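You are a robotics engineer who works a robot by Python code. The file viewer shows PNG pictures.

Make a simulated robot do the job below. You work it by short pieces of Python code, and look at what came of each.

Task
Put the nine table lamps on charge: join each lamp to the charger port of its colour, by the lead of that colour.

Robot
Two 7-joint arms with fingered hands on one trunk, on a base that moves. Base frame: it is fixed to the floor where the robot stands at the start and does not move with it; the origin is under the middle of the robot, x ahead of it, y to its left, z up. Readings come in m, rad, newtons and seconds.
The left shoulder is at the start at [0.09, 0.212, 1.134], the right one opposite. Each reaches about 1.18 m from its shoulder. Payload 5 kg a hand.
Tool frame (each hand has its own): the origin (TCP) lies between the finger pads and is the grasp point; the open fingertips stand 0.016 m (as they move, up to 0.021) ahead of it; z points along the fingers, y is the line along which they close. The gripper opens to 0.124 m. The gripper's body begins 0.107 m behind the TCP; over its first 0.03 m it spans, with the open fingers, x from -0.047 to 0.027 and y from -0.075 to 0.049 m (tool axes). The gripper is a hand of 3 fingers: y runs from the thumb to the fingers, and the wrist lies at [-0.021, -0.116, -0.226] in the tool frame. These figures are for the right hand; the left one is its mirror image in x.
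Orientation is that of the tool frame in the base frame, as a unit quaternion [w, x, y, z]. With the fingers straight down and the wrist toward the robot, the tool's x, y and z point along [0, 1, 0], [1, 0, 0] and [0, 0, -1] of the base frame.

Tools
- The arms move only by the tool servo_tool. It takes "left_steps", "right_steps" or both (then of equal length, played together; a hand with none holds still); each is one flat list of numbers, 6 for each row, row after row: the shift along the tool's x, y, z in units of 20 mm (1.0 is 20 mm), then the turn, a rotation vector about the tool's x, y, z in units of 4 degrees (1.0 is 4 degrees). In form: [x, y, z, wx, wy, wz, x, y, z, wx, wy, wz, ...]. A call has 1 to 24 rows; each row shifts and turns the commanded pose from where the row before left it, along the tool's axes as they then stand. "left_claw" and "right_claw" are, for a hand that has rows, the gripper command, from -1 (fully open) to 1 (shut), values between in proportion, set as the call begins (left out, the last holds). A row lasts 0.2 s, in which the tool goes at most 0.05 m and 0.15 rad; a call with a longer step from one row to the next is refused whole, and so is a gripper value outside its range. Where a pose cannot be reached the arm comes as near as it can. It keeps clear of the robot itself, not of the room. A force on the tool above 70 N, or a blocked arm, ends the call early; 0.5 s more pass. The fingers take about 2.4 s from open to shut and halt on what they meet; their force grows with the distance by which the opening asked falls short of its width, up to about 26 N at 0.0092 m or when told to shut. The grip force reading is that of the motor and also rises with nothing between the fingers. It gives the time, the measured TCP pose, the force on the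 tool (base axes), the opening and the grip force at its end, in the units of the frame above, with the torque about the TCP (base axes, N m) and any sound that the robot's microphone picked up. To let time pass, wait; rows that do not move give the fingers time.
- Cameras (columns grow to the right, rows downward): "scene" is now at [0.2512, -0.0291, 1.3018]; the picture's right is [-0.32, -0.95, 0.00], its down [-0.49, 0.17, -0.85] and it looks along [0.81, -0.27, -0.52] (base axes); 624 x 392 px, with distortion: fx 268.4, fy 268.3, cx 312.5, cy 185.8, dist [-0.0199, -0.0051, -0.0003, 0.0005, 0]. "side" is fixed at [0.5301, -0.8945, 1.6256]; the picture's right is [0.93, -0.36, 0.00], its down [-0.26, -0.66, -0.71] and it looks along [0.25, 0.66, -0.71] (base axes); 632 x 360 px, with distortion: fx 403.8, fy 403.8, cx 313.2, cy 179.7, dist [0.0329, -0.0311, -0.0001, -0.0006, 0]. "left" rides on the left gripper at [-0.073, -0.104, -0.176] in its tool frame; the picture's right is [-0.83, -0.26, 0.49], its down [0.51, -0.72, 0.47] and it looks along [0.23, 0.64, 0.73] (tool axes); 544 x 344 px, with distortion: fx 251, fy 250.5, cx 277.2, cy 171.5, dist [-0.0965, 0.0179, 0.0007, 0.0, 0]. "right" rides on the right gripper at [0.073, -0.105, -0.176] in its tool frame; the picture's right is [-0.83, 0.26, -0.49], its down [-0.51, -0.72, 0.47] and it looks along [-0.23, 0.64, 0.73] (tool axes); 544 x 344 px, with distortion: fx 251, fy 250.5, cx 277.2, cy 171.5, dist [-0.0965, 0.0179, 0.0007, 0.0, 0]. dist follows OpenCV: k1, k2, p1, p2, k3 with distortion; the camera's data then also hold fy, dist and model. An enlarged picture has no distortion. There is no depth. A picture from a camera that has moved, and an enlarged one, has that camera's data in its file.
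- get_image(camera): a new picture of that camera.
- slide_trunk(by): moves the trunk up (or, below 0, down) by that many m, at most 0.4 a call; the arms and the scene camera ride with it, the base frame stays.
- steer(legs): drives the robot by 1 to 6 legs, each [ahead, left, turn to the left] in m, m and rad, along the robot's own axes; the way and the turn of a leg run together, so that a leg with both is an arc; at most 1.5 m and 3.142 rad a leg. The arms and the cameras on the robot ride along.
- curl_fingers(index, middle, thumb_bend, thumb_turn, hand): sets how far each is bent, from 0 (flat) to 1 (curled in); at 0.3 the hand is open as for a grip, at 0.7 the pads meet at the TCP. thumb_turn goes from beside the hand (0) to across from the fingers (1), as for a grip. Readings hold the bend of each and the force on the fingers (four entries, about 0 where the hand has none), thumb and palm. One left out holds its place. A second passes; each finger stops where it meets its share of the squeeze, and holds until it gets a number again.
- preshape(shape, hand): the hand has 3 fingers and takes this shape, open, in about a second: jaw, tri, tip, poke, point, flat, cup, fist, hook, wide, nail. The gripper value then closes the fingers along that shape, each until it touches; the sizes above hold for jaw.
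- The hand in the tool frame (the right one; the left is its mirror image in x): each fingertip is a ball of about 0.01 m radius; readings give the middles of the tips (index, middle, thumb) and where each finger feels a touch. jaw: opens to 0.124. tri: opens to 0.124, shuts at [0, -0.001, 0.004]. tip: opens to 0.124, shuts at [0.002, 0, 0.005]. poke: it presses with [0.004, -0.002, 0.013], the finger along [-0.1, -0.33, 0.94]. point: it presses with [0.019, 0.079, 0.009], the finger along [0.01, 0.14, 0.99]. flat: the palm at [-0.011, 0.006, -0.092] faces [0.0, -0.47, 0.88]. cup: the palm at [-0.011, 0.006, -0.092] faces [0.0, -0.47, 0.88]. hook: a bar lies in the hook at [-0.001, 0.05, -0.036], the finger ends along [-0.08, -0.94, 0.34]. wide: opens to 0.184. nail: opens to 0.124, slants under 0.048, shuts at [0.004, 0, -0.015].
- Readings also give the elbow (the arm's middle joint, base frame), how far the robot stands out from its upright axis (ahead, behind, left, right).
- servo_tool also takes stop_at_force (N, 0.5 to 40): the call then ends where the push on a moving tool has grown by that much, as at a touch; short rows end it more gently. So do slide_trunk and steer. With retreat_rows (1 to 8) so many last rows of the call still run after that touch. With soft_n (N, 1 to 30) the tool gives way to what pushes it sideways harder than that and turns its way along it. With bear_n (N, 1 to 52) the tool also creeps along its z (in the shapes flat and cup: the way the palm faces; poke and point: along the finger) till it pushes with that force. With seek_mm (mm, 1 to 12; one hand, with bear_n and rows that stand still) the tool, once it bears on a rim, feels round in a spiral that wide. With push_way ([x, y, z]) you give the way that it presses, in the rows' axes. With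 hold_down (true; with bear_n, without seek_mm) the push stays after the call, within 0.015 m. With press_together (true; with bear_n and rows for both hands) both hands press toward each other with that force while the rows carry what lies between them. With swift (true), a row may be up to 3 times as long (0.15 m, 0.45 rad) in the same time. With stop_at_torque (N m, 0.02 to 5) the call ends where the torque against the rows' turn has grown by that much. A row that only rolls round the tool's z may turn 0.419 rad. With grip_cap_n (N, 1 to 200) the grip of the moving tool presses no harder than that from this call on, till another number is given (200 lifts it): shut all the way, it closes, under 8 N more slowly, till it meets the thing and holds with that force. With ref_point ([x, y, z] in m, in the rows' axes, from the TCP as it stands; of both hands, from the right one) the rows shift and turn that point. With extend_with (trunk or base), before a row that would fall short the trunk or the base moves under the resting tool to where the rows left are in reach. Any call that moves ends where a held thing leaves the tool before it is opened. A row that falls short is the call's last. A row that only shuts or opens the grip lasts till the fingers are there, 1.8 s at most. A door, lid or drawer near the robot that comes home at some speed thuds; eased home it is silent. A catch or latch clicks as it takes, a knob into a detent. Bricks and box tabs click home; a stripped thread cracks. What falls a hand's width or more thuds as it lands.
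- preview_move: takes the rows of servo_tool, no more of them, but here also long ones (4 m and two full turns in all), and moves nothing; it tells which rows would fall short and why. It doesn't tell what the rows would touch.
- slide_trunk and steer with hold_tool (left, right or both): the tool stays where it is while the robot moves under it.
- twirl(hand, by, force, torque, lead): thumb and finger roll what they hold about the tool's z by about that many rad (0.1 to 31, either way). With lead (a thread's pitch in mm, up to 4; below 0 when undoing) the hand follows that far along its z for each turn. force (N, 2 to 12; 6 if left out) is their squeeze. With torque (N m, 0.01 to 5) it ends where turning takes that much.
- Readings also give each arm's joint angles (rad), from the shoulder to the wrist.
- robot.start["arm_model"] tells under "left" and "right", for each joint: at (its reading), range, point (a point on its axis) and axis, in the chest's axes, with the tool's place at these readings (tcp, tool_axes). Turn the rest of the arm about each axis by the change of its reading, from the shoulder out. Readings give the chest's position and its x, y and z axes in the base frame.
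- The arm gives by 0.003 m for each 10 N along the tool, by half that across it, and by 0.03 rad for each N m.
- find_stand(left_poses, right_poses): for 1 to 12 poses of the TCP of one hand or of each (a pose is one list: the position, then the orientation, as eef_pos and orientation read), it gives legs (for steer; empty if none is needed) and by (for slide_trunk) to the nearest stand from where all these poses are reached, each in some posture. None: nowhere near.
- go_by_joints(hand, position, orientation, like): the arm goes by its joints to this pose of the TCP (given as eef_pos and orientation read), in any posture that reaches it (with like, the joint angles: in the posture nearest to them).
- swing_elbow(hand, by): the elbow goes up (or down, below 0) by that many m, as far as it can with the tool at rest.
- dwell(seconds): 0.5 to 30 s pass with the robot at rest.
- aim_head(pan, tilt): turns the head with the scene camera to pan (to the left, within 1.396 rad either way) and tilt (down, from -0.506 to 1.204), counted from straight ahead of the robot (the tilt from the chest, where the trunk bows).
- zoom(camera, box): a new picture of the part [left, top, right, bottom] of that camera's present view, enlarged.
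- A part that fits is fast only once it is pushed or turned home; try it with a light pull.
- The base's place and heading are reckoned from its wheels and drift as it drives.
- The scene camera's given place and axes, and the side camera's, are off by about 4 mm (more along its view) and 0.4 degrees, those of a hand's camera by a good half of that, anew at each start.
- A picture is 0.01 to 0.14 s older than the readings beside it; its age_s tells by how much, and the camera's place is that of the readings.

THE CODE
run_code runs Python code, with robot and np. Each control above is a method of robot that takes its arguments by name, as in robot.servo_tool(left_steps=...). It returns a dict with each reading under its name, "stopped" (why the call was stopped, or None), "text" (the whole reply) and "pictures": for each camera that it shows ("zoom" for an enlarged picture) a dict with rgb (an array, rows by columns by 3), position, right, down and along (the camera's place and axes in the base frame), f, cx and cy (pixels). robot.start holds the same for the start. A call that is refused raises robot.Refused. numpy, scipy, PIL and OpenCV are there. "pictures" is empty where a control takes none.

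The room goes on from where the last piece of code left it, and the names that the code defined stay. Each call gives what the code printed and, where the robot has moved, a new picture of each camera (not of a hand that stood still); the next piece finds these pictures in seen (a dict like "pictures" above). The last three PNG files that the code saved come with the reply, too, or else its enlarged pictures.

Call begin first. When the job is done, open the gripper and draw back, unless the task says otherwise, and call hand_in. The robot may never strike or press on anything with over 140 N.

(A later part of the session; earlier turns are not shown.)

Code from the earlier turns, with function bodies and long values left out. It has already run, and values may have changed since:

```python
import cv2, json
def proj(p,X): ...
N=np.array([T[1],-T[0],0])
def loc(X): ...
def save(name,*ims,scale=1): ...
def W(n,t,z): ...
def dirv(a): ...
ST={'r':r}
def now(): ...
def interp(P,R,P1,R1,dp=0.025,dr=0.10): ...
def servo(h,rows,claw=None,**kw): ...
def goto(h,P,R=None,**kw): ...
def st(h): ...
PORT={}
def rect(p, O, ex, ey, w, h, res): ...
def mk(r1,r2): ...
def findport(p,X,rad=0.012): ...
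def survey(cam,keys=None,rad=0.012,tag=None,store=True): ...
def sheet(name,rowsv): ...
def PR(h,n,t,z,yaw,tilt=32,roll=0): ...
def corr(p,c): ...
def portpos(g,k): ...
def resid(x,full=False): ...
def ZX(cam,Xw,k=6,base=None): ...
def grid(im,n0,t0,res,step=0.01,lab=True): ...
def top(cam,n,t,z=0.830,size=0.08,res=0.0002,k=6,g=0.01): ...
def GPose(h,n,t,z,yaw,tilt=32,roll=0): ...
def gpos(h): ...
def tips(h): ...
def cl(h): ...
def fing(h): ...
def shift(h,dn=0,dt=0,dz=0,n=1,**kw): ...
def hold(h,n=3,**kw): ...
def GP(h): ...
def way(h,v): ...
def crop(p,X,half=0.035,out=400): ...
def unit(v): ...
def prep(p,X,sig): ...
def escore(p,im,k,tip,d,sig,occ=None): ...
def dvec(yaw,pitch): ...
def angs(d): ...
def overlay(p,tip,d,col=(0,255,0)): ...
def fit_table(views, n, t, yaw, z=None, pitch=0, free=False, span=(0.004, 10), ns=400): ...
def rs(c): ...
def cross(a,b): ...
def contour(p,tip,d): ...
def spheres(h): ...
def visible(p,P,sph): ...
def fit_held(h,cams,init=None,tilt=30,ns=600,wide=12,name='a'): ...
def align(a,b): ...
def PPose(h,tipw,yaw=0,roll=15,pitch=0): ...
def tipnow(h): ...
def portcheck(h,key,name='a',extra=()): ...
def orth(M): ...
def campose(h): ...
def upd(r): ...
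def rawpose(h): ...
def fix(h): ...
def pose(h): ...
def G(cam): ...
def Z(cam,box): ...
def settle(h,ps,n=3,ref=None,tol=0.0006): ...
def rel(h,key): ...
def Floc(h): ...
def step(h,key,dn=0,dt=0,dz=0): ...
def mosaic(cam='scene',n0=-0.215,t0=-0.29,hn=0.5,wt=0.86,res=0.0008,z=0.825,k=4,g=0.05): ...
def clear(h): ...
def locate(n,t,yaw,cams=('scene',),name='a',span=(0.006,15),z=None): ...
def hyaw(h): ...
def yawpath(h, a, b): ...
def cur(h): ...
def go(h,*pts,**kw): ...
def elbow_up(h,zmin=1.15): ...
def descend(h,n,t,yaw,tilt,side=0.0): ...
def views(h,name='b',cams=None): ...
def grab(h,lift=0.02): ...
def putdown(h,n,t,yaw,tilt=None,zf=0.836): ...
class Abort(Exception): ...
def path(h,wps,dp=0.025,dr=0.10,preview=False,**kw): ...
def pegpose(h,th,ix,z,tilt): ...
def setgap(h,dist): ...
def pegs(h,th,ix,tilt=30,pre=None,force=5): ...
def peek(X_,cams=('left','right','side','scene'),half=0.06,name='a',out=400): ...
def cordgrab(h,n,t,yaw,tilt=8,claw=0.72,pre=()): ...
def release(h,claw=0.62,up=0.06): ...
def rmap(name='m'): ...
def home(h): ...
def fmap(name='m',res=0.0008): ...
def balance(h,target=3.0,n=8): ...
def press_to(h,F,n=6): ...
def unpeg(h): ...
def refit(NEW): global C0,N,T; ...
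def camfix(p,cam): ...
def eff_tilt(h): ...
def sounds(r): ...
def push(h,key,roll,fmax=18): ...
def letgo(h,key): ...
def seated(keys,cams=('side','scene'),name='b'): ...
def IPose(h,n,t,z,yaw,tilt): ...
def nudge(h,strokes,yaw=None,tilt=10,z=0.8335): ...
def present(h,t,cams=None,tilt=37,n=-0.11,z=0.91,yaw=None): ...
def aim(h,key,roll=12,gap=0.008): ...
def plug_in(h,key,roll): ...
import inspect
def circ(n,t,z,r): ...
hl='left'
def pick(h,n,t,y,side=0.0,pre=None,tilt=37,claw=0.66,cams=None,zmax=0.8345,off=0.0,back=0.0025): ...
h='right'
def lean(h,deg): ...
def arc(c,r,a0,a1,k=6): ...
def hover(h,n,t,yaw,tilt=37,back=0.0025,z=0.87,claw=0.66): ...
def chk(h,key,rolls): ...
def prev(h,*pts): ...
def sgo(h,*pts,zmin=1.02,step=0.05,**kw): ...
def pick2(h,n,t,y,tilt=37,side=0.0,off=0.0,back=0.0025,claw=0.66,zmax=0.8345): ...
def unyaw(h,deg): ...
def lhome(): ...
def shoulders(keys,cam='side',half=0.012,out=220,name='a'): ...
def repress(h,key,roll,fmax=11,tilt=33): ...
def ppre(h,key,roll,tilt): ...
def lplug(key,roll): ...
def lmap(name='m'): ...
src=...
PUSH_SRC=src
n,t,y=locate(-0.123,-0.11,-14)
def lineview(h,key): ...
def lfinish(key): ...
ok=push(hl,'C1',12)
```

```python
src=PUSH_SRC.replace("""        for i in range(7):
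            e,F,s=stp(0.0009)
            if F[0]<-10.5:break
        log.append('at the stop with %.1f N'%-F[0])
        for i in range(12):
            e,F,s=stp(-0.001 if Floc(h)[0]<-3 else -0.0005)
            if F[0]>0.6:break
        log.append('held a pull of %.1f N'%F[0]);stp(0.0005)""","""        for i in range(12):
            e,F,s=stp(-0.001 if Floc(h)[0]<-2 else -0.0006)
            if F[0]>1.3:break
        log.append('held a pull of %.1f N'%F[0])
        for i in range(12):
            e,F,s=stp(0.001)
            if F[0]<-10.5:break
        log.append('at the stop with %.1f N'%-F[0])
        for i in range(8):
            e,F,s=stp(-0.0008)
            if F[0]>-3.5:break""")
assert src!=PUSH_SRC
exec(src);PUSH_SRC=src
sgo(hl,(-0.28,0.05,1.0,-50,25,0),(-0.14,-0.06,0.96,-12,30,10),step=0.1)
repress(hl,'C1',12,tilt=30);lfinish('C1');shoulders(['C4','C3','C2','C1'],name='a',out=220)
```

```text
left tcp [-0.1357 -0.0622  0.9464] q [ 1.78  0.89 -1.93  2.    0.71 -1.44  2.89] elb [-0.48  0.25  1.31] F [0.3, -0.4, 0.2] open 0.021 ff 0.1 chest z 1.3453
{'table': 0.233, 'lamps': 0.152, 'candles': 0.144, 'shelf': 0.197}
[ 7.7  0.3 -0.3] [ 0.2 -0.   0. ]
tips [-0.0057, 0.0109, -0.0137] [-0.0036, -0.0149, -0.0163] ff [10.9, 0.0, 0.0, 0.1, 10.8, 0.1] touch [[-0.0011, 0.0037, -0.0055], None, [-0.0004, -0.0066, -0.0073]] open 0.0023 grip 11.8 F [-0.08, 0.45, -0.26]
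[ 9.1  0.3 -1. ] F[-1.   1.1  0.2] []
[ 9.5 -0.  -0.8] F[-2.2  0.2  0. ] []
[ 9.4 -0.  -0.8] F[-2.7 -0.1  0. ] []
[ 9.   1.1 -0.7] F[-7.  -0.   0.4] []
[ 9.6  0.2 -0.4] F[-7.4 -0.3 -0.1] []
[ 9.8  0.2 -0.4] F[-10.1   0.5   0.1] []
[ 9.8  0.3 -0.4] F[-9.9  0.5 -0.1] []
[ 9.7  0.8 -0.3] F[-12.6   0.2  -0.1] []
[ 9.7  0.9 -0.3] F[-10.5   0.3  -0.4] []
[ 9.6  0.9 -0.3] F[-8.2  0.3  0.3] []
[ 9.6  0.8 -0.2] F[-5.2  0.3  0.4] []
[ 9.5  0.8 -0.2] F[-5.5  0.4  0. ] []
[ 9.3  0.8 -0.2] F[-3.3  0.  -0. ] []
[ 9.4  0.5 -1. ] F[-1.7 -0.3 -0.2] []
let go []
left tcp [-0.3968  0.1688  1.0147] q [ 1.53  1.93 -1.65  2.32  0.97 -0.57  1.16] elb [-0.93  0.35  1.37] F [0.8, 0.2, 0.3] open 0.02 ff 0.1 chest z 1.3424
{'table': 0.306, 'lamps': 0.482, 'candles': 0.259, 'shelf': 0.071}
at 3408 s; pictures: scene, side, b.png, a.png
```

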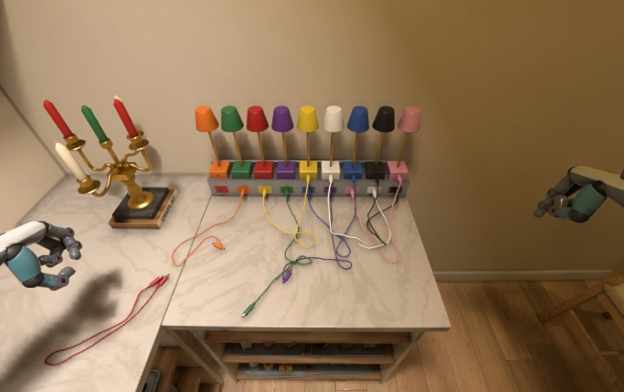

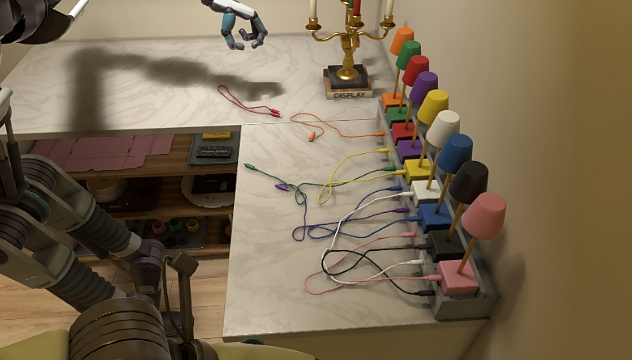

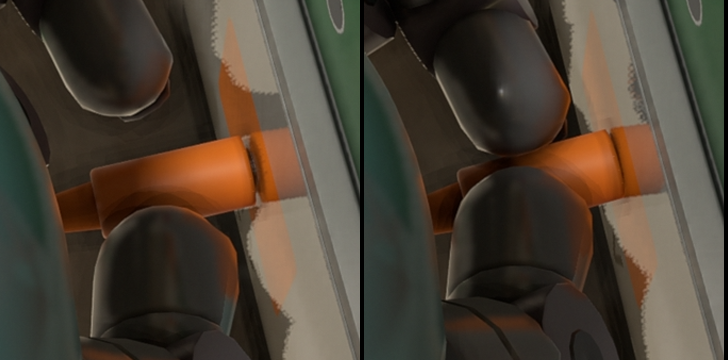

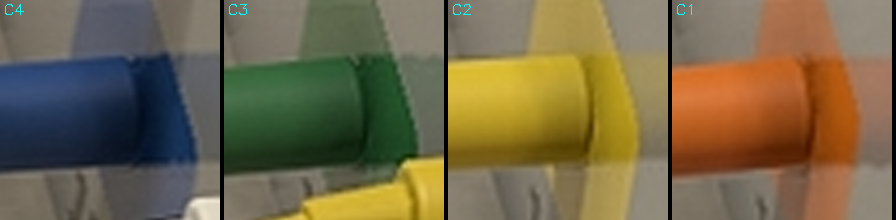

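```python
peek(W(-0.35,0.11,0.828),cams=('scene','left'),half=0.06,out=420,name='b')
upd(robot.preshape(shape='poke',hand=hl))
sgo(hl,(-0.36,0.13,0.96,-90,10,0))
nudge(hl,[[(-0.364,0.1205),(-0.355,0.15),(-0.345,0.19)]])
sgo(hl,(-0.40,0.22,1.0,-70,20,0));lmap()
```

```text
left tcp [-0.3582  0.1334  0.9448] q [ 1.78  1.73 -1.94  2.22  0.96 -0.59  0.81] elb [-0.85  0.37  1.33] F [-0.4, 0.7, 0.5] open 0.0002 ff 0.1 chest z 1.341
{'table': 0.248, 'lamps': 0.412, 'candles': 0.202, 'shelf': 0.1}
STOPPED stopped in row 16 (left hand): the force on the tool changed by as much as was asked; the commanded pose now lies on the row's line, as far along as t
stroke at z 0.8302 end [-0.3473  0.189   0.8315] [-0.3  0.2 -0.3]
left tcp [-0.3987  0.2188  0.9856] q [ 1.73  1.94 -1.85  2.2   1.11 -0.54  0.92] elb [-0.95  0.35  1.34] F [0.1, 0.2, -0.3] open 0.0002 ff 0.1 chest z 1.3428
{'table': 0.278, 'lamps': 0.489, 'candles': 0.258, 'shelf': 0.096}
at 3436 s; pictures: scene, left, side, b.png, m.png
```

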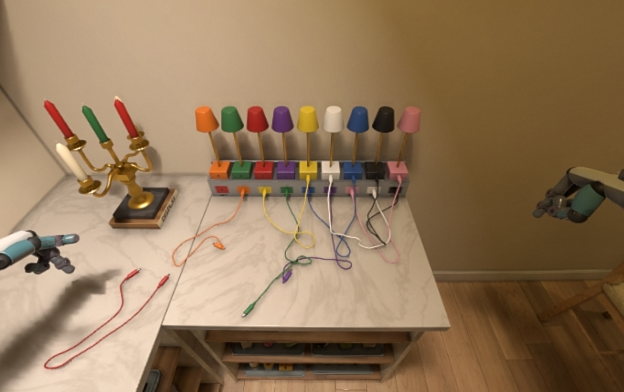

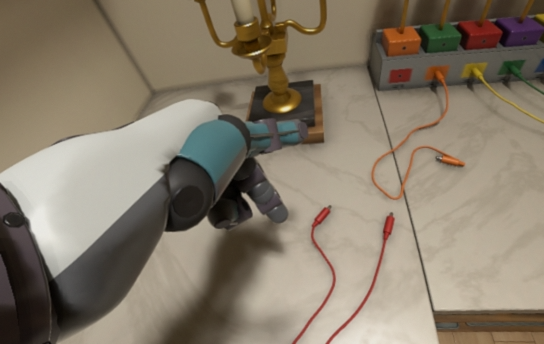

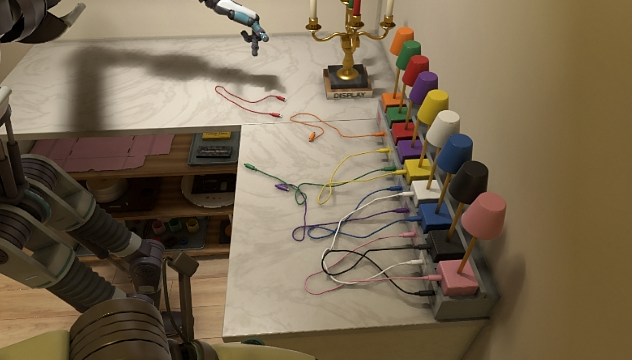

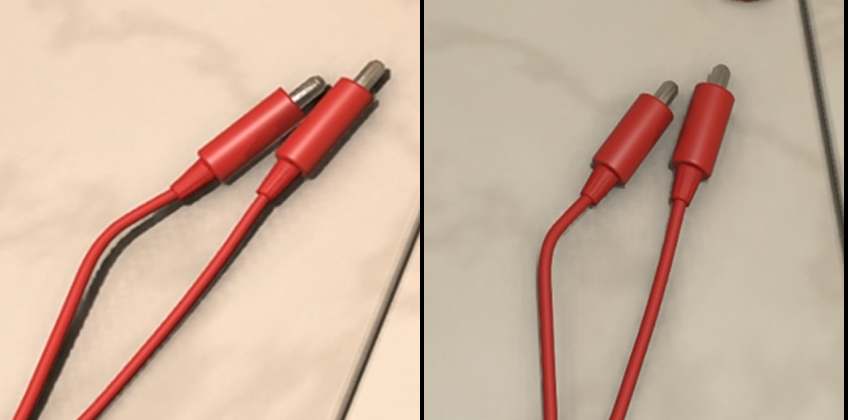

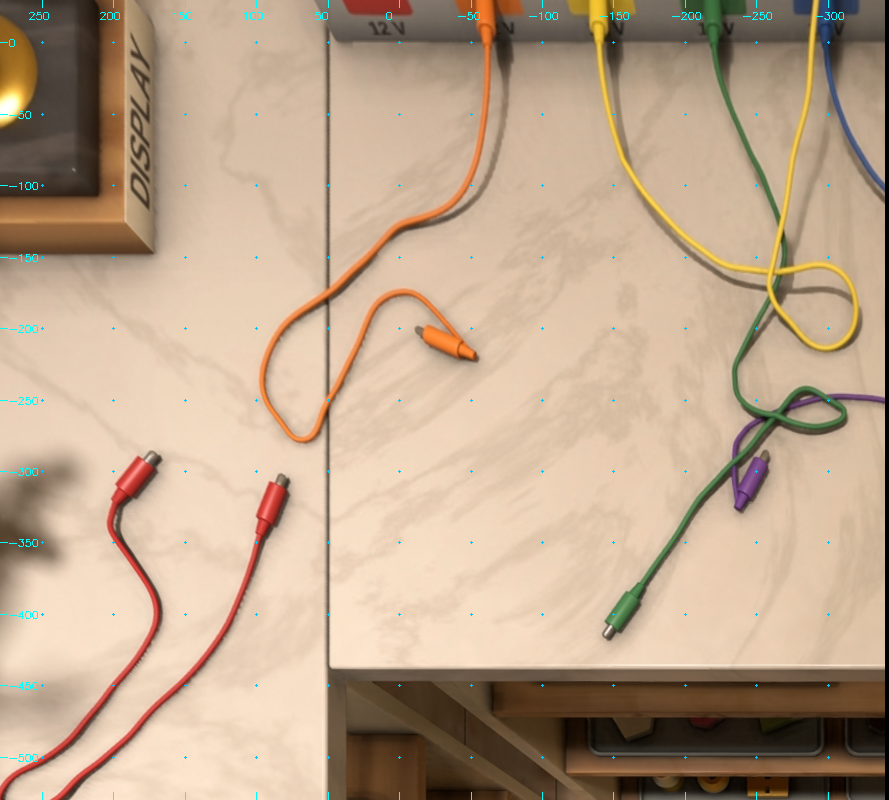

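```python
upd(robot.preshape(shape='nail',hand=hl));hold(hl,2,claw=0.66)
n,t,y=locate(-0.40,-0.158,143);y-=360
print(prev(hl,(-0.34,0.0,0.97,-100,15,0),(-0.38,-0.14,0.93,-170,20,0),(n,t,0.875,y,39,0),(n,t,0.83,y,39,0)))
def armcl(h,P,R,like):
    pass
```

```text
plug middle [-0.4001 -0.1568] yaw 148.0 score 44
every row is in reach
left 
at 3440 s; pictures: scene, left, side, a.png
```

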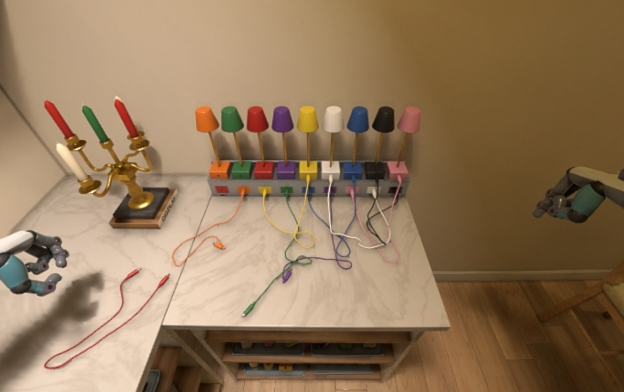

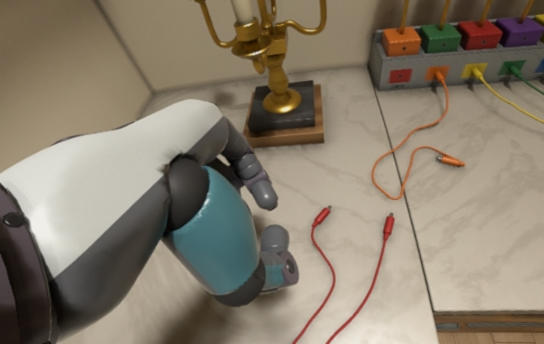

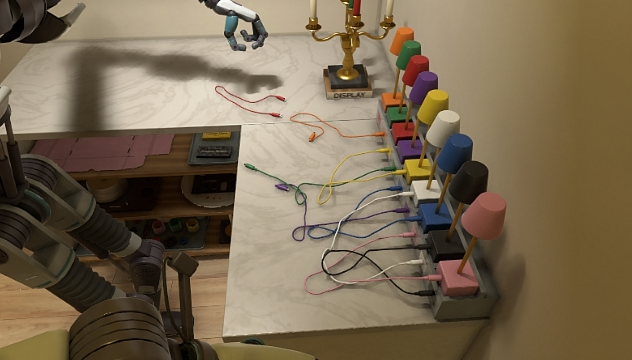

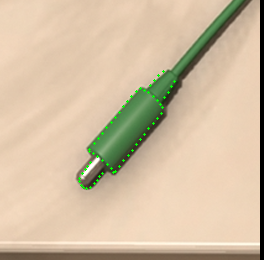

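```python
sgo(hl,(-0.34,0.0,0.97,-100,12,0),step=0.1)
if ST['r']['left_elbow'][2]>1.24:upd(robot.swing_elbow(hand=hl,by=float(1.2-ST['r']['left_elbow'][2])))
sgo(hl,(-0.38,-0.14,0.93,-170,18,0),(n,t,0.875,y,39,0),step=0.1)
ok=pick2(hl,n,t,y,tilt=39,back=0.002);print(ok)
```

```text
left tcp [-0.3398  0.0009  0.9562] q [ 1.65  1.52 -1.79  2.31  0.89 -0.66  0.95] elb [-0.75  0.37  1.32] F [-0.1, -1.0, -0.5] open 0.0209 ff 0.0 chest z 1.3408
{'table': 0.258, 'lamps': 0.36, 'candles': 0.208, 'shelf': 0.108}
left tcp [-0.4064 -0.1547  0.8619] q [ 1.33  0.74 -1.51  1.68  2.   -1.63 -1.  ] elb [-0.48  0.19  1.15] F [-0.1, 0.6, -0.3] open 0.0209 ff 0.1 chest z 1.3411
{'table': 0.117, 'lamps': 0.141, 'candles': 0.14, 'shelf': 0.35}
STOPPED stopped in row 15 (left hand): the force on the tool changed by as much as was asked; the commanded pose now lies on the row's line, as far along as t
down at [-0.3984 -0.1586  0.8314]
tips [-0.0044, 0.021, -0.0139] [-0.0036, -0.0211, -0.0155] ff [0.0, 0.1, 0.1, 0.0, 2.3, 0.0] touch [None, None, [0.003, -0.0248, -0.0061]] open 0.0219 grip 0.1 F [-0.54, -0.32, 2.16]
tips [-0.006, 0.0099, -0.014] [-0.0036, -0.0144, -0.0162] ff [9.8, 0.0, 0.1, 0.0, 9.7, 0.0] touch [[-0.0031, 0.003, -0.0093], None, [-0.0034, -0.008, -0.009]] open 0.0025 grip 11.6 F [0.25, -0.26, -0.01]
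left tcp [-0.4059 -0.1552  0.8456] q [ 1.31  0.73 -1.51  1.66  1.98 -1.62 -1.02] elb [-0.48  0.19  1.14] F [-0.7, 0.4, -0.2] open 0.0025 ff 11.9 chest z 1.341
True
at 3474 s; pictures: scene, left, side, b.png
```

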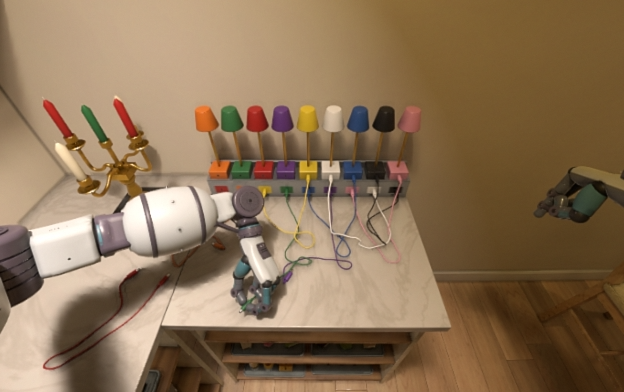

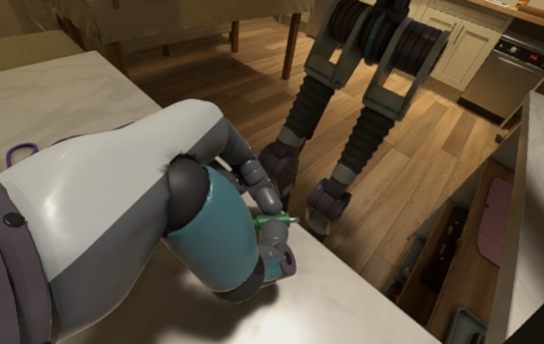

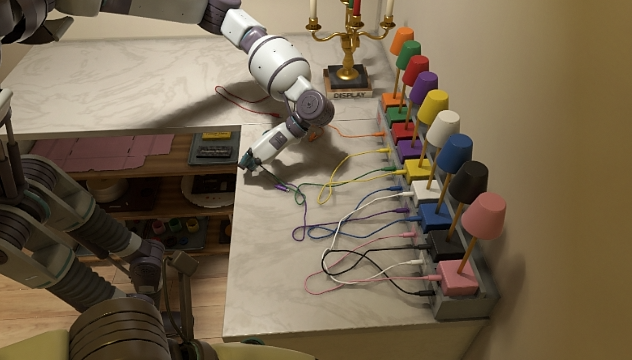

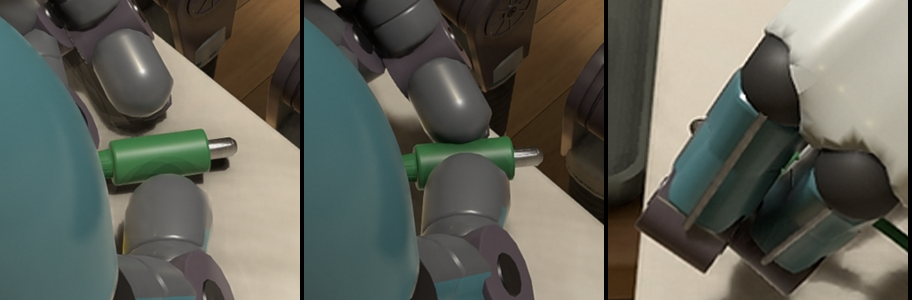

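```python
sgo(hl,(-0.36,-0.16,0.94,-190,25,0),(-0.30,-0.18,1.02,-150,12,0),dp=0.01,dr=0.06,step=0.1)
if ST['r']['left_elbow'][2]>1.22:upd(robot.swing_elbow(hand=hl,by=float(1.18-ST['r']['left_elbow'][2])))
sgo(hl,(-0.26,-0.17,1.04,-80,14,0),(-0.2,-0.12,1.02,-45,30,0),dp=0.01,dr=0.06,step=0.1);print(Floc(hl))
peek(W(-0.22,-0.2,0.9),cams=('scene','side'),half=0.16,out=500);
```

```text
left tcp [-0.2986 -0.1806  1.0046] q [ 1.43  1.09 -1.33  2.11  1.59 -0.92 -0.08] elb [-0.57  0.3   1.24] F [0.8, 0.2, -0.3] open 0.0022 ff 11.9 chest z 1.3398
{'table': 0.305, 'lamps': 0.238, 'candles': 0.158, 'shelf': 0.211}
left tcp [-0.1969 -0.1228  1.0057] q [ 0.93  0.92 -0.87  2.28  0.34 -1.56  1.98] elb [-0.59  0.25  1.1 ] F [0.6, 0.9, -0.5] open 0.0019 ff 11.5 chest z 1.3408
{'table': 0.207, 'lamps': 0.272, 'candles': 0.237, 'shelf': 0.341}
[ 0.3  1.  -0.5]
at 3494 s; pictures: scene, left, side, a.png
```

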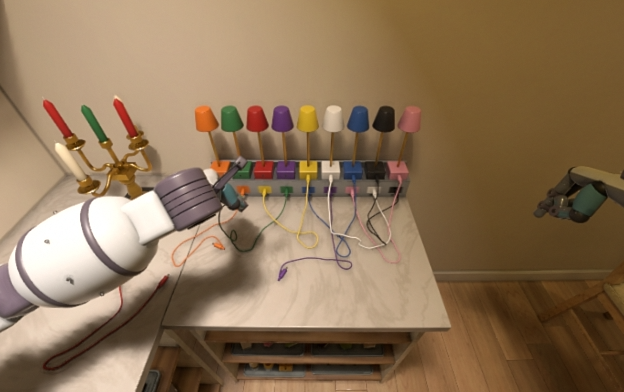

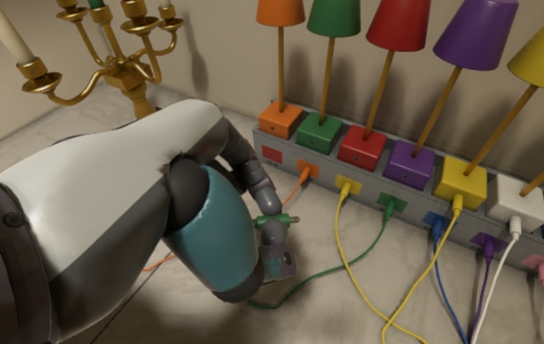

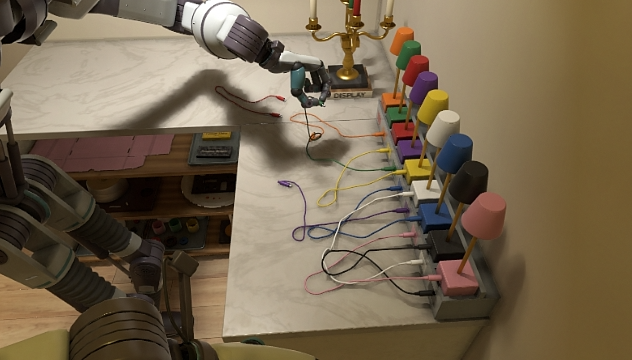

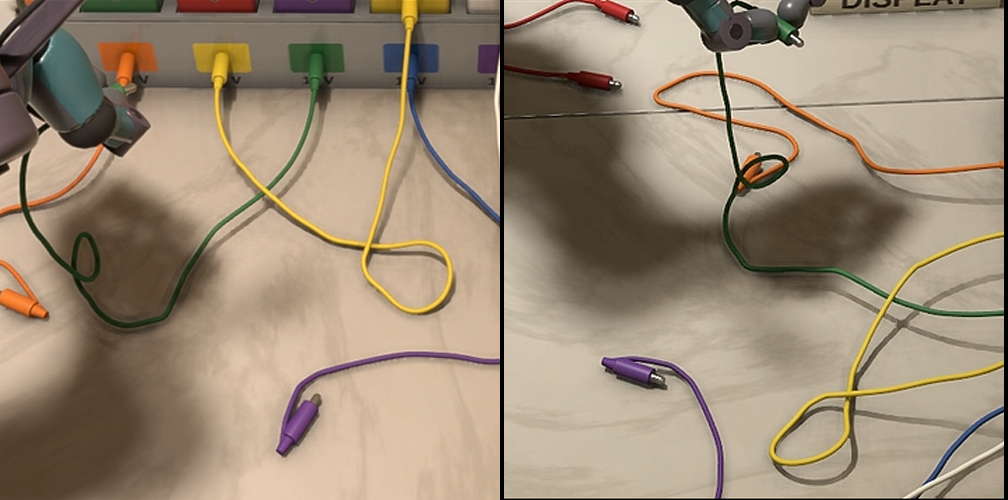

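```python
sgo(hl,(-0.12,-0.085,0.99,-22,38,5),dp=0.01,dr=0.06,step=0.1)
present(hl,float(loc(PORT['L1'])[1]),tilt=39,n=-0.10,z=0.96,cams=[hl,'side'],yaw=-12);st(hl);print(cl(hl));chk(hl,'L1',(18,20,22))
```

```text
left tcp [-0.1146 -0.0863  0.9763] q [ 1.14  0.88 -1.12  2.06  0.31 -1.58  2.45] elb [-0.54  0.25  1.13] F [0.1, 0.2, -1.3] open 0.0022 ff 12.0 chest z 1.3408
{'table': 0.235, 'lamps': 0.175, 'candles': 0.186, 'shelf': 0.331}
held: along 23.8 mm, off -0.9 -0.3 mm, yaw -5.6, droop -2.7 deg; tip [-0.0772 -0.0807  0.9611] [-16.5   8.8] 73.4
eff tilt 31.3
left tcp [-0.0943 -0.0736  0.9477] q [ 1.2   0.84 -1.23  1.96  0.31 -1.61  2.66] elb [-0.53  0.23  1.14] F [0.1, 0.6, -1.0] open 0.0022 ff 12.4 chest z 1.3415
{'table': 0.212, 'lamps': 0.146, 'candles': 0.173, 'shelf': 0.335}
18 cam [-0.018 -0.116  1.12 ] every row is in reach
20 cam [-0.018 -0.109  1.121] every row is in reach
22 cam [-0.018 -0.101  1.122] every row is in reach
at 3500 s; pictures: scene, left, side, c.png
```

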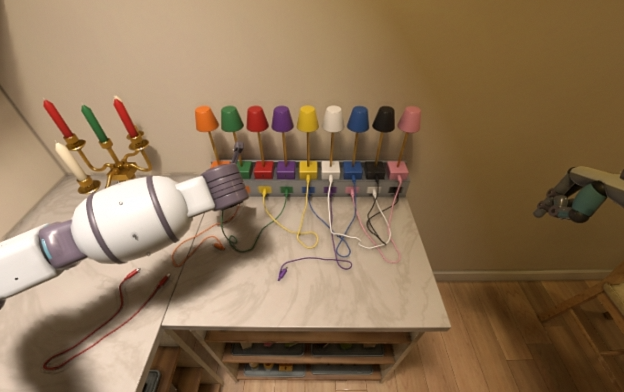

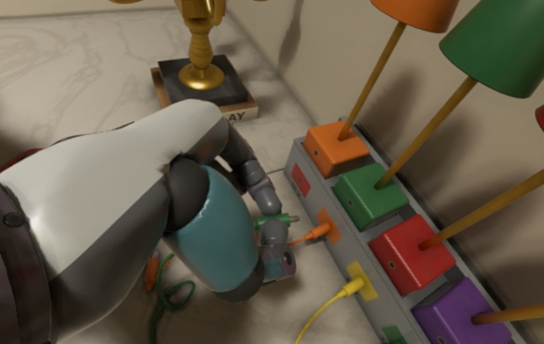

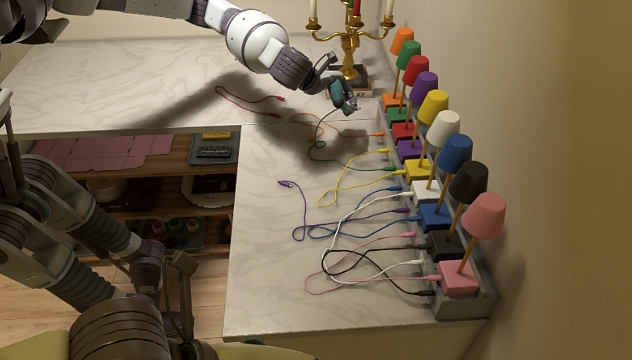

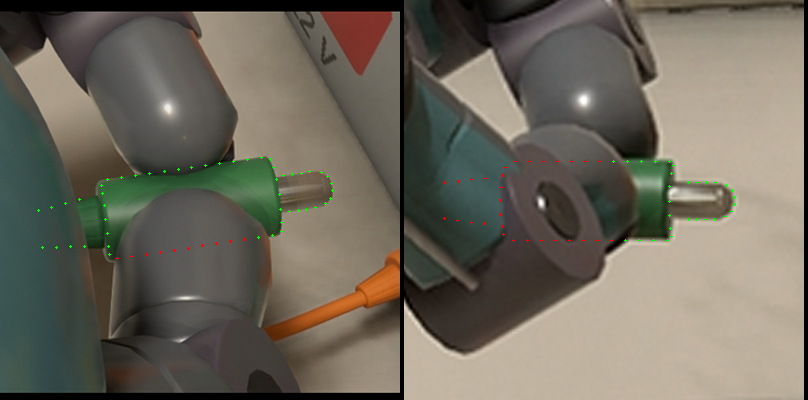

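```python
unyaw(hl,1.5)
ok=aim(hl,'L1',20,gap=0.005);print(ok);lineview(hl,'L1')
```

```text
held: along 23.9 mm, off -0.7 0.6 mm, yaw -5.6, droop -1.6 deg; tip [ 0.0025 -0.0708  0.9173] [-1.   2.1] 37.0
seen shift in hand (mm) [-0.2  0.1  0. ]
tilt 31.3 cam [-0.0402 -0.1069  1.1205] rel [-5.1  0.7 -0. ]
left tcp [-0.0179 -0.0709  0.9069] q [ 1.23  0.68 -1.12  1.61  0.56 -1.61  2.69] elb [-0.47  0.17  1.12] F [0.0, -0.8, 0.0] open 0.0022 ff 11.7 chest z 1.3401
{'table': 0.2, 'lamps': 0.021, 'candles': 0.119, 'shelf': 0.385}
True
at 3506 s; pictures: scene, left, side, a.png, b.png
```

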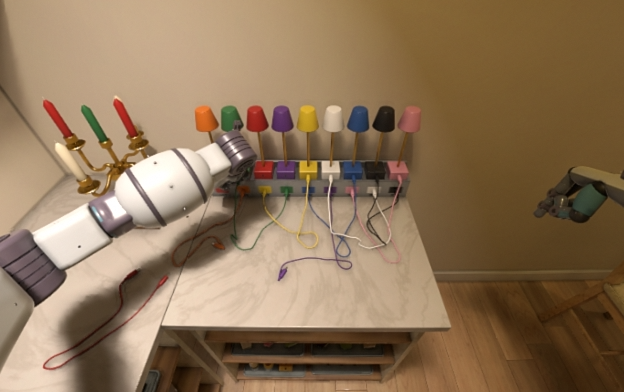

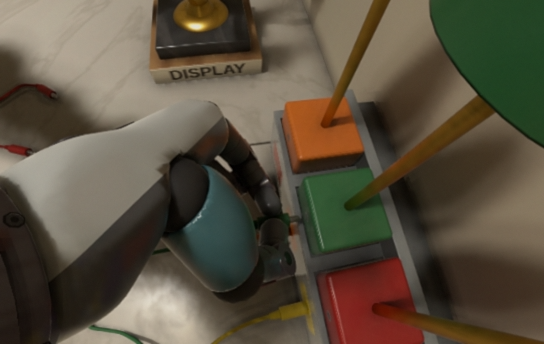

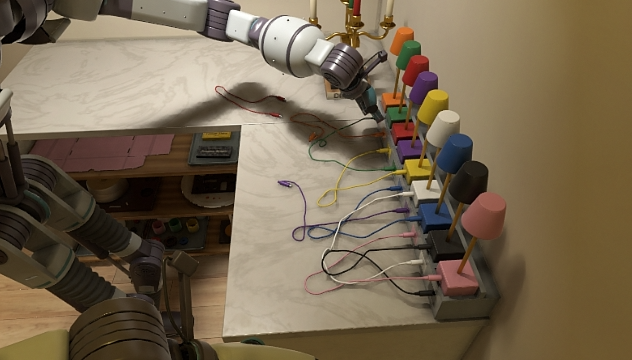

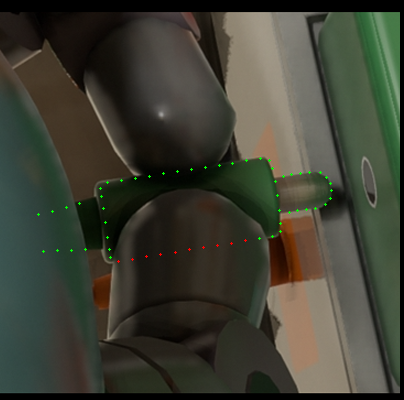

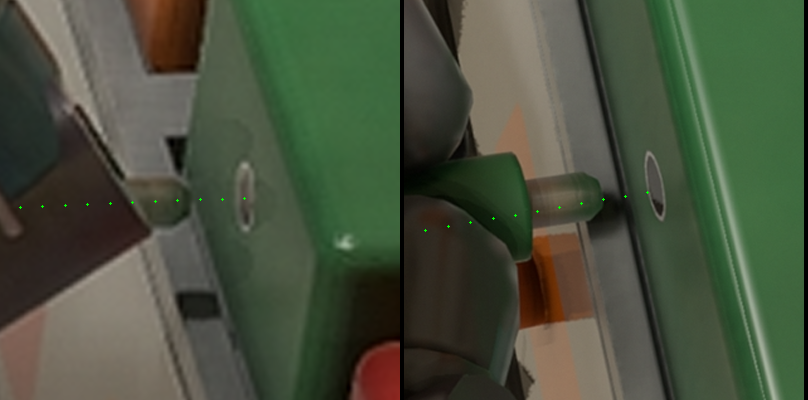

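```python
ok=push(hl,'L1',20)
if ok: lfinish('L1');shoulders(['L5','L4','L1','C1'],name='b',out=220);save('m',mosaic(n0=-0.26,t0=-0.12,hn=0.58,wt=0.84,res=0.0008))
```

```text
[-2.2 -0.6 -0.7] F[ 0.1  0.2 -0.2] 
[-1.9 -0.  -0.6] F[-0.1 -0.1 -0.1] 
[-0.  -0.1 -0.6] F[ 0.1  0.  -0.5] 
[ 2.4 -1.2 -0.4] F[-0.6  0.   0.4] 
[ 3.   0.9 -0.1] F[-1.3 -0.8  0.2] 
[3.3 0.5 0.3] F[-2.4 -0.6  0. ] 
[ 4.8  0.2 -0.5] F[-3.4 -0.8  0.8] 
[ 5.3  0.  -0.7] F[-4.4 -0.7  0.7] 
[ 6.1  0.3 -0.8] F[-5.4 -0.6  1. ] 
[ 6.3 -0.4 -1.1] F[-6.9 -0.1  0.8] 
[ 7.2 -0.4 -0.7] F[-6.6  0.2 -0. ] 
[ 7.7 -0.5 -0.9] F[-7.8  0.4  0. ] 
[10.2 -1.2 -1.1] F[-6.   0.4  0.2] 
[11.3 -0.3 -1.3] F[-5.7 -0.3 -0.4] heard: snap
[11.3 -0.2 -1.2] F[-3.2 -0.7 -0.4] 
[11.1 -0.3 -1.2] F[-1.3 -1.2 -0.5] 
[11.4 -0.1 -1.3] F[ 1.4 -0.8  0.5] 
held a pull of 1.4 N
[10.5 -0.  -1.4] F[-0.2 -2.  -0.1] 
[11.9 -0.9 -0.1] F[-3.2 -1.6  0.8] 
[11.9 -0.9 -0.1] F[-2.  -0.7  2.3] 
[11.9 -1.  -0.1] F[-5.4 -0.9  0.9] 
[12.  -0.9 -0.1] F[-8.2 -0.6  1.8] 
[12.1 -0.9 -0.2] F[-9.9 -0.5  1.9] 
[12.3 -0.8 -0.4] F[-12.5  -0.9   1.9] 
at the stop with 12.5 N
[12.3 -0.8 -0.4] F[-10.9  -0.7   2.1] 
[12.2 -0.8 -0.4] F[-8.  -0.5  2.5] 
[12.1 -0.8 -0.4] F[-5.2 -0.6  2.9] 
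[12.1 -0.8 -0.4] F[-5.1 -0.5  2.2] 
[12.3 -0.1 -0.8] F[-3.3 -0.6  2. ] 
let go []
left tcp [-0.3987  0.1677  1.0152] q [ 1.1   1.94 -1.33  2.32  0.84 -0.44  1.37] elb [-0.9   0.35  1.44] F [-0.1, -0.8, -0.2] open 0.021 ff 0.0 chest z 1.3424
{'table': 0.305, 'lamps': 0.482, 'candles': 0.26, 'shelf': 0.042}
at 3565 s; pictures: scene, left, side, b.png, m.png
```

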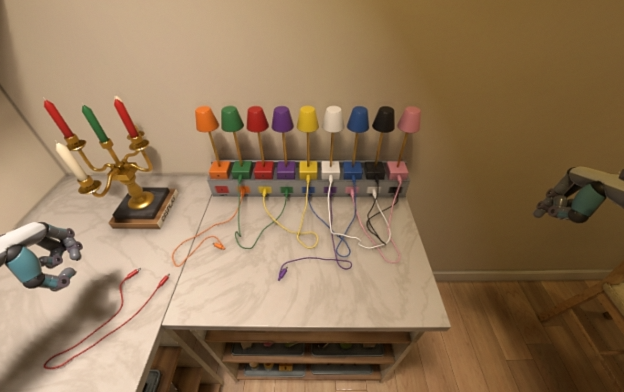

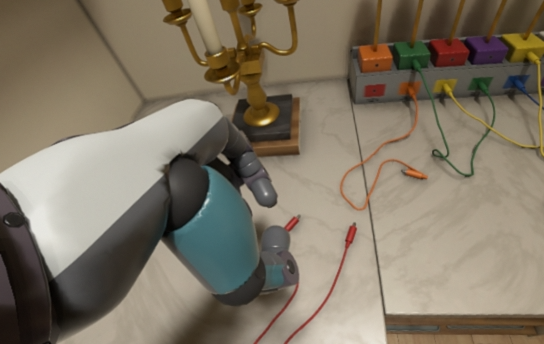

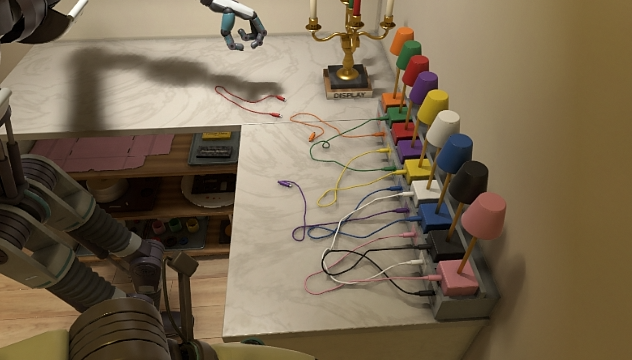

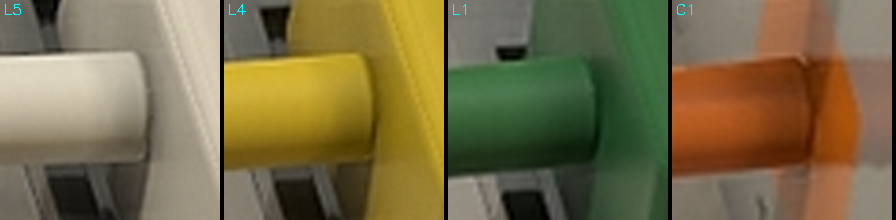

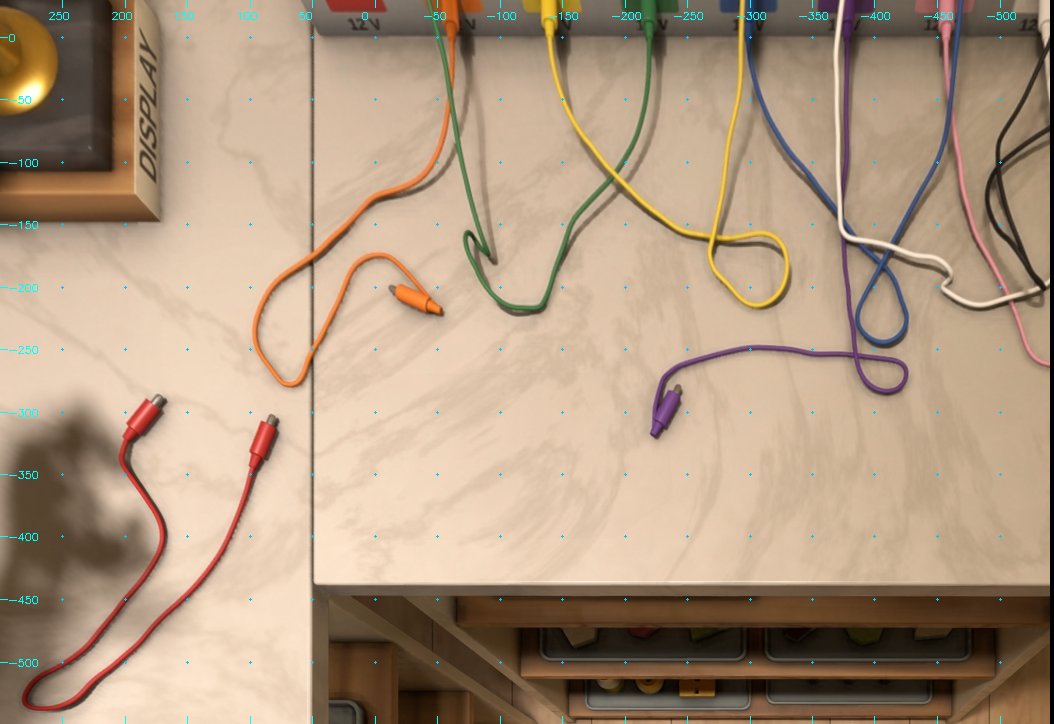

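```python
exec(inspect.getsource(nudge).replace("z=0.8335):","z=0.8335,lift=0.001):").replace("shift(h,dz=0.001);z1=z0+0.0012","shift(h,dz=lift);z1=z0+lift+0.0002"))
n,t,y=locate(-0.298,-0.234,-25,name='c');tail=W(n,t,0)-dirv(y)*0.022
s=[tuple(loc(tail+dirv(y)*0.03+dirv(y+90)*0.036)[:2])]+arc(tail,0.031,y+30,y-20,6)
print(np.round(s,3))
if ST['r']['right_elbow'][2]>1.25: upd(robot.swing_elbow(hand='right',by=-0.1))
go(h,(-0.28,-0.55,1.0,85,12,0),(-0.29,-0.25,0.96,90,10,0))
nudge(h,[s],lift=0.0055);go(h,(-0.29,-0.40,0.97,85,15,0));peek(W(-0.30,-0.24,0.828),cams=('scene',),half=0.08,out=480);
```

```text
plug middle [-0.2999 -0.2335] yaw -29.1 score 45
[[-0.275 -0.206]
 [-0.288 -0.222]
 [-0.289 -0.228]
 [-0.29  -0.233]
 [-0.292 -0.238]
 [-0.295 -0.242]
 [-0.299 -0.246]]
STOPPED stopped in row 16 (right hand): the force on the tool changed by as much as was asked; the commanded pose now lies on the row's line, as far along as 
stroke at z 0.8297 end [-0.299  -0.2461  0.8349] [ 0.4 -0.1  0.9]
at 3589 s; pictures: scene, right, side, c.png, a.png
```

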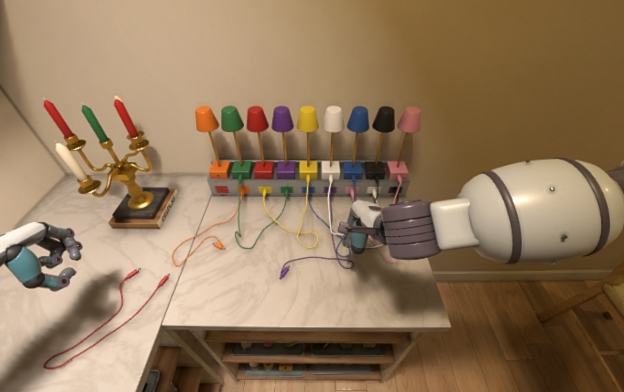

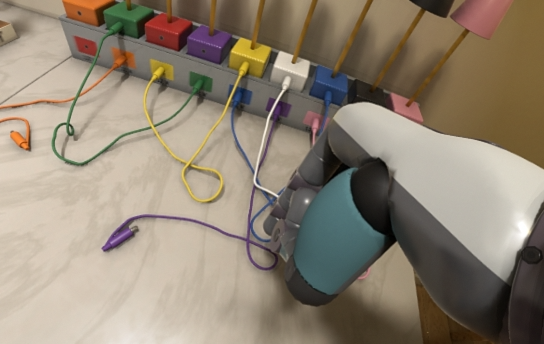

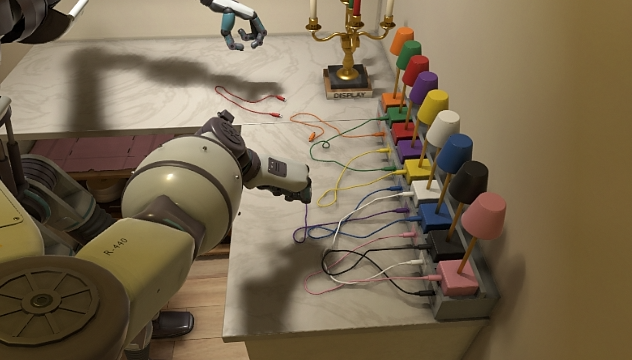

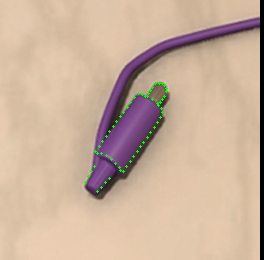

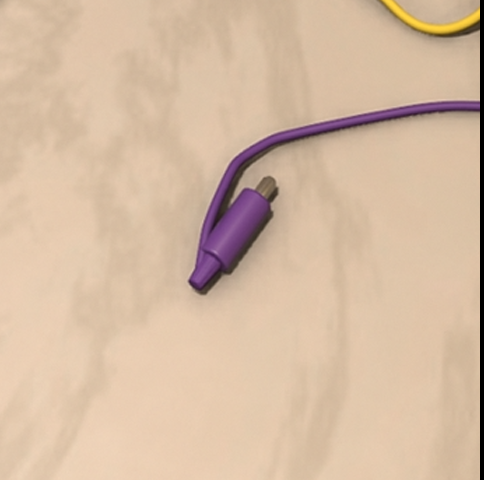

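```python
save('m',mosaic(n0=-0.28,t0=-0.30,hn=0.2,wt=0.3,res=0.0005,k=5))
cordgrab(h,-0.2535,-0.285,100,tilt=8,pre=[(-0.27,-0.33,0.95,100,8,0)])
go(h,(-0.31,-0.27,0.94,100,8),dp=0.008,stop_at_force=3);hold(h,3)
peek(W(-0.33,-0.23,0.89),cams=('scene','side','left'),half=0.08,out=420,name='b');
```

```text
STOPPED stopped in row 17 (right hand): the force on the tool changed by as much as was asked; the commanded pose now lies on the row's line, as far along as 
down at [-0.2533 -0.2849  0.8303]
tips [0.0051, 0.0188, -0.0146] [0.0033, -0.0195, -0.0172] ff [0.1, 0.0, 0.0, 0.0, 2.1, 0.0] touch [None, None, [-0.0022, -0.0117, -0.0062]] open 0.0178 grip 0.2 F [-0.43, -0.2, 1.94]
at 3614 s; pictures: scene, right, side, m.png, a.png, b.png
```

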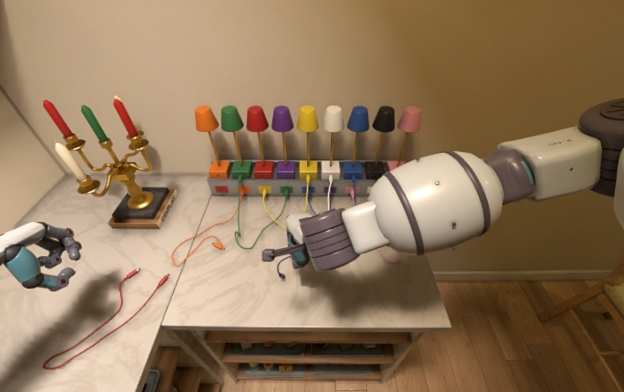

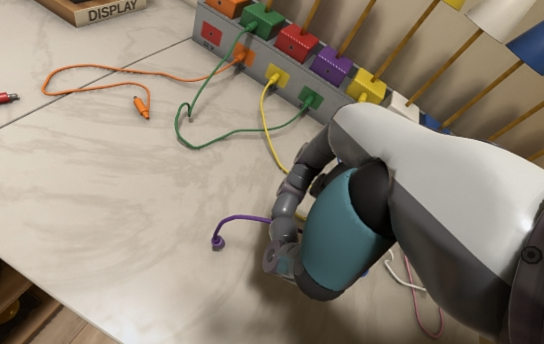

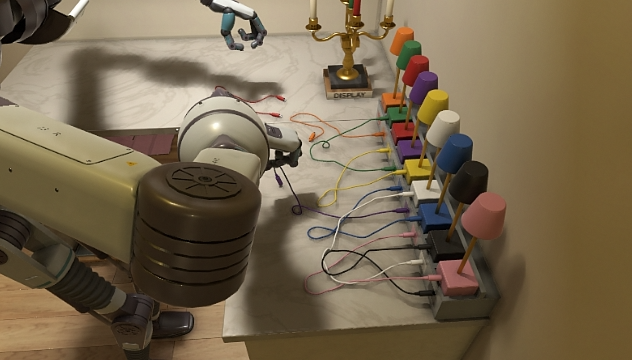

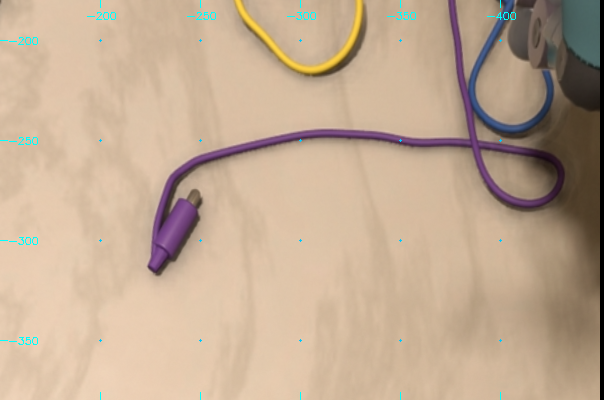

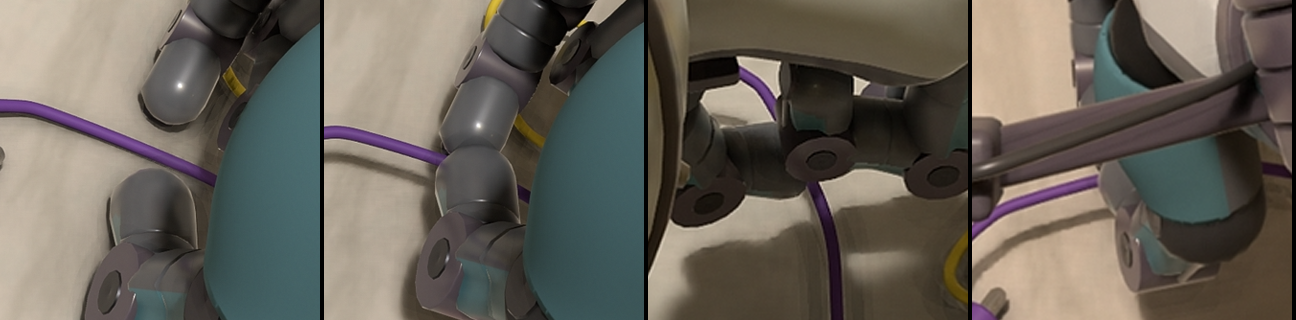

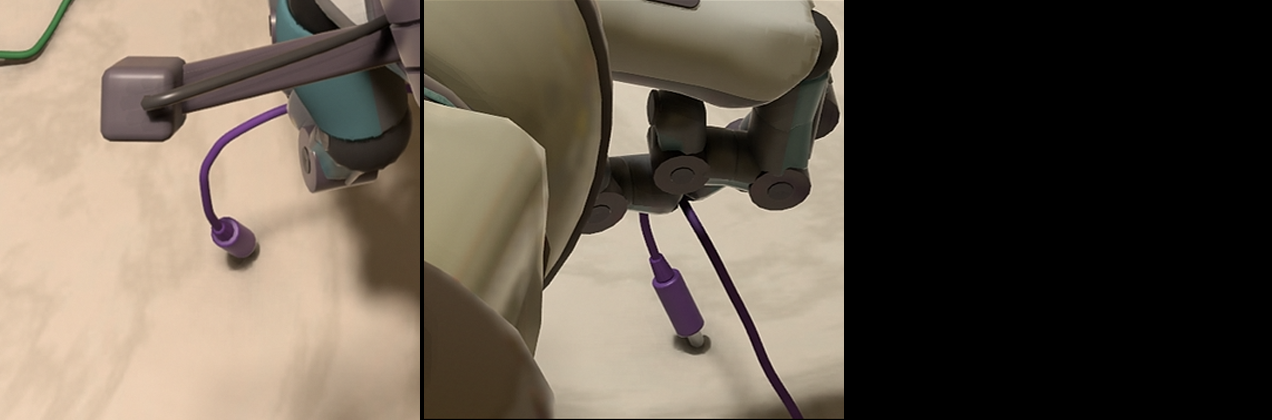

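```python
go(h,(-0.32,-0.27,0.965,100,8),(-0.365,-0.25,0.965,100,8),dp=0.006,stop_at_force=3);hold(h,4)
go(h,(-0.36,-0.255,0.935,100,8),(-0.31,-0.285,0.90,100,8),(-0.275,-0.30,0.845,100,8),dp=0.005);hold(h,2)
release(h);go(h,(-0.29,-0.45,0.97,90,20,0));peek(W(-0.30,-0.26,0.828),cams=('scene',),half=0.12,out=560,name='b');
```

```text
at 3632 s; pictures: scene, right, side, b.png
```

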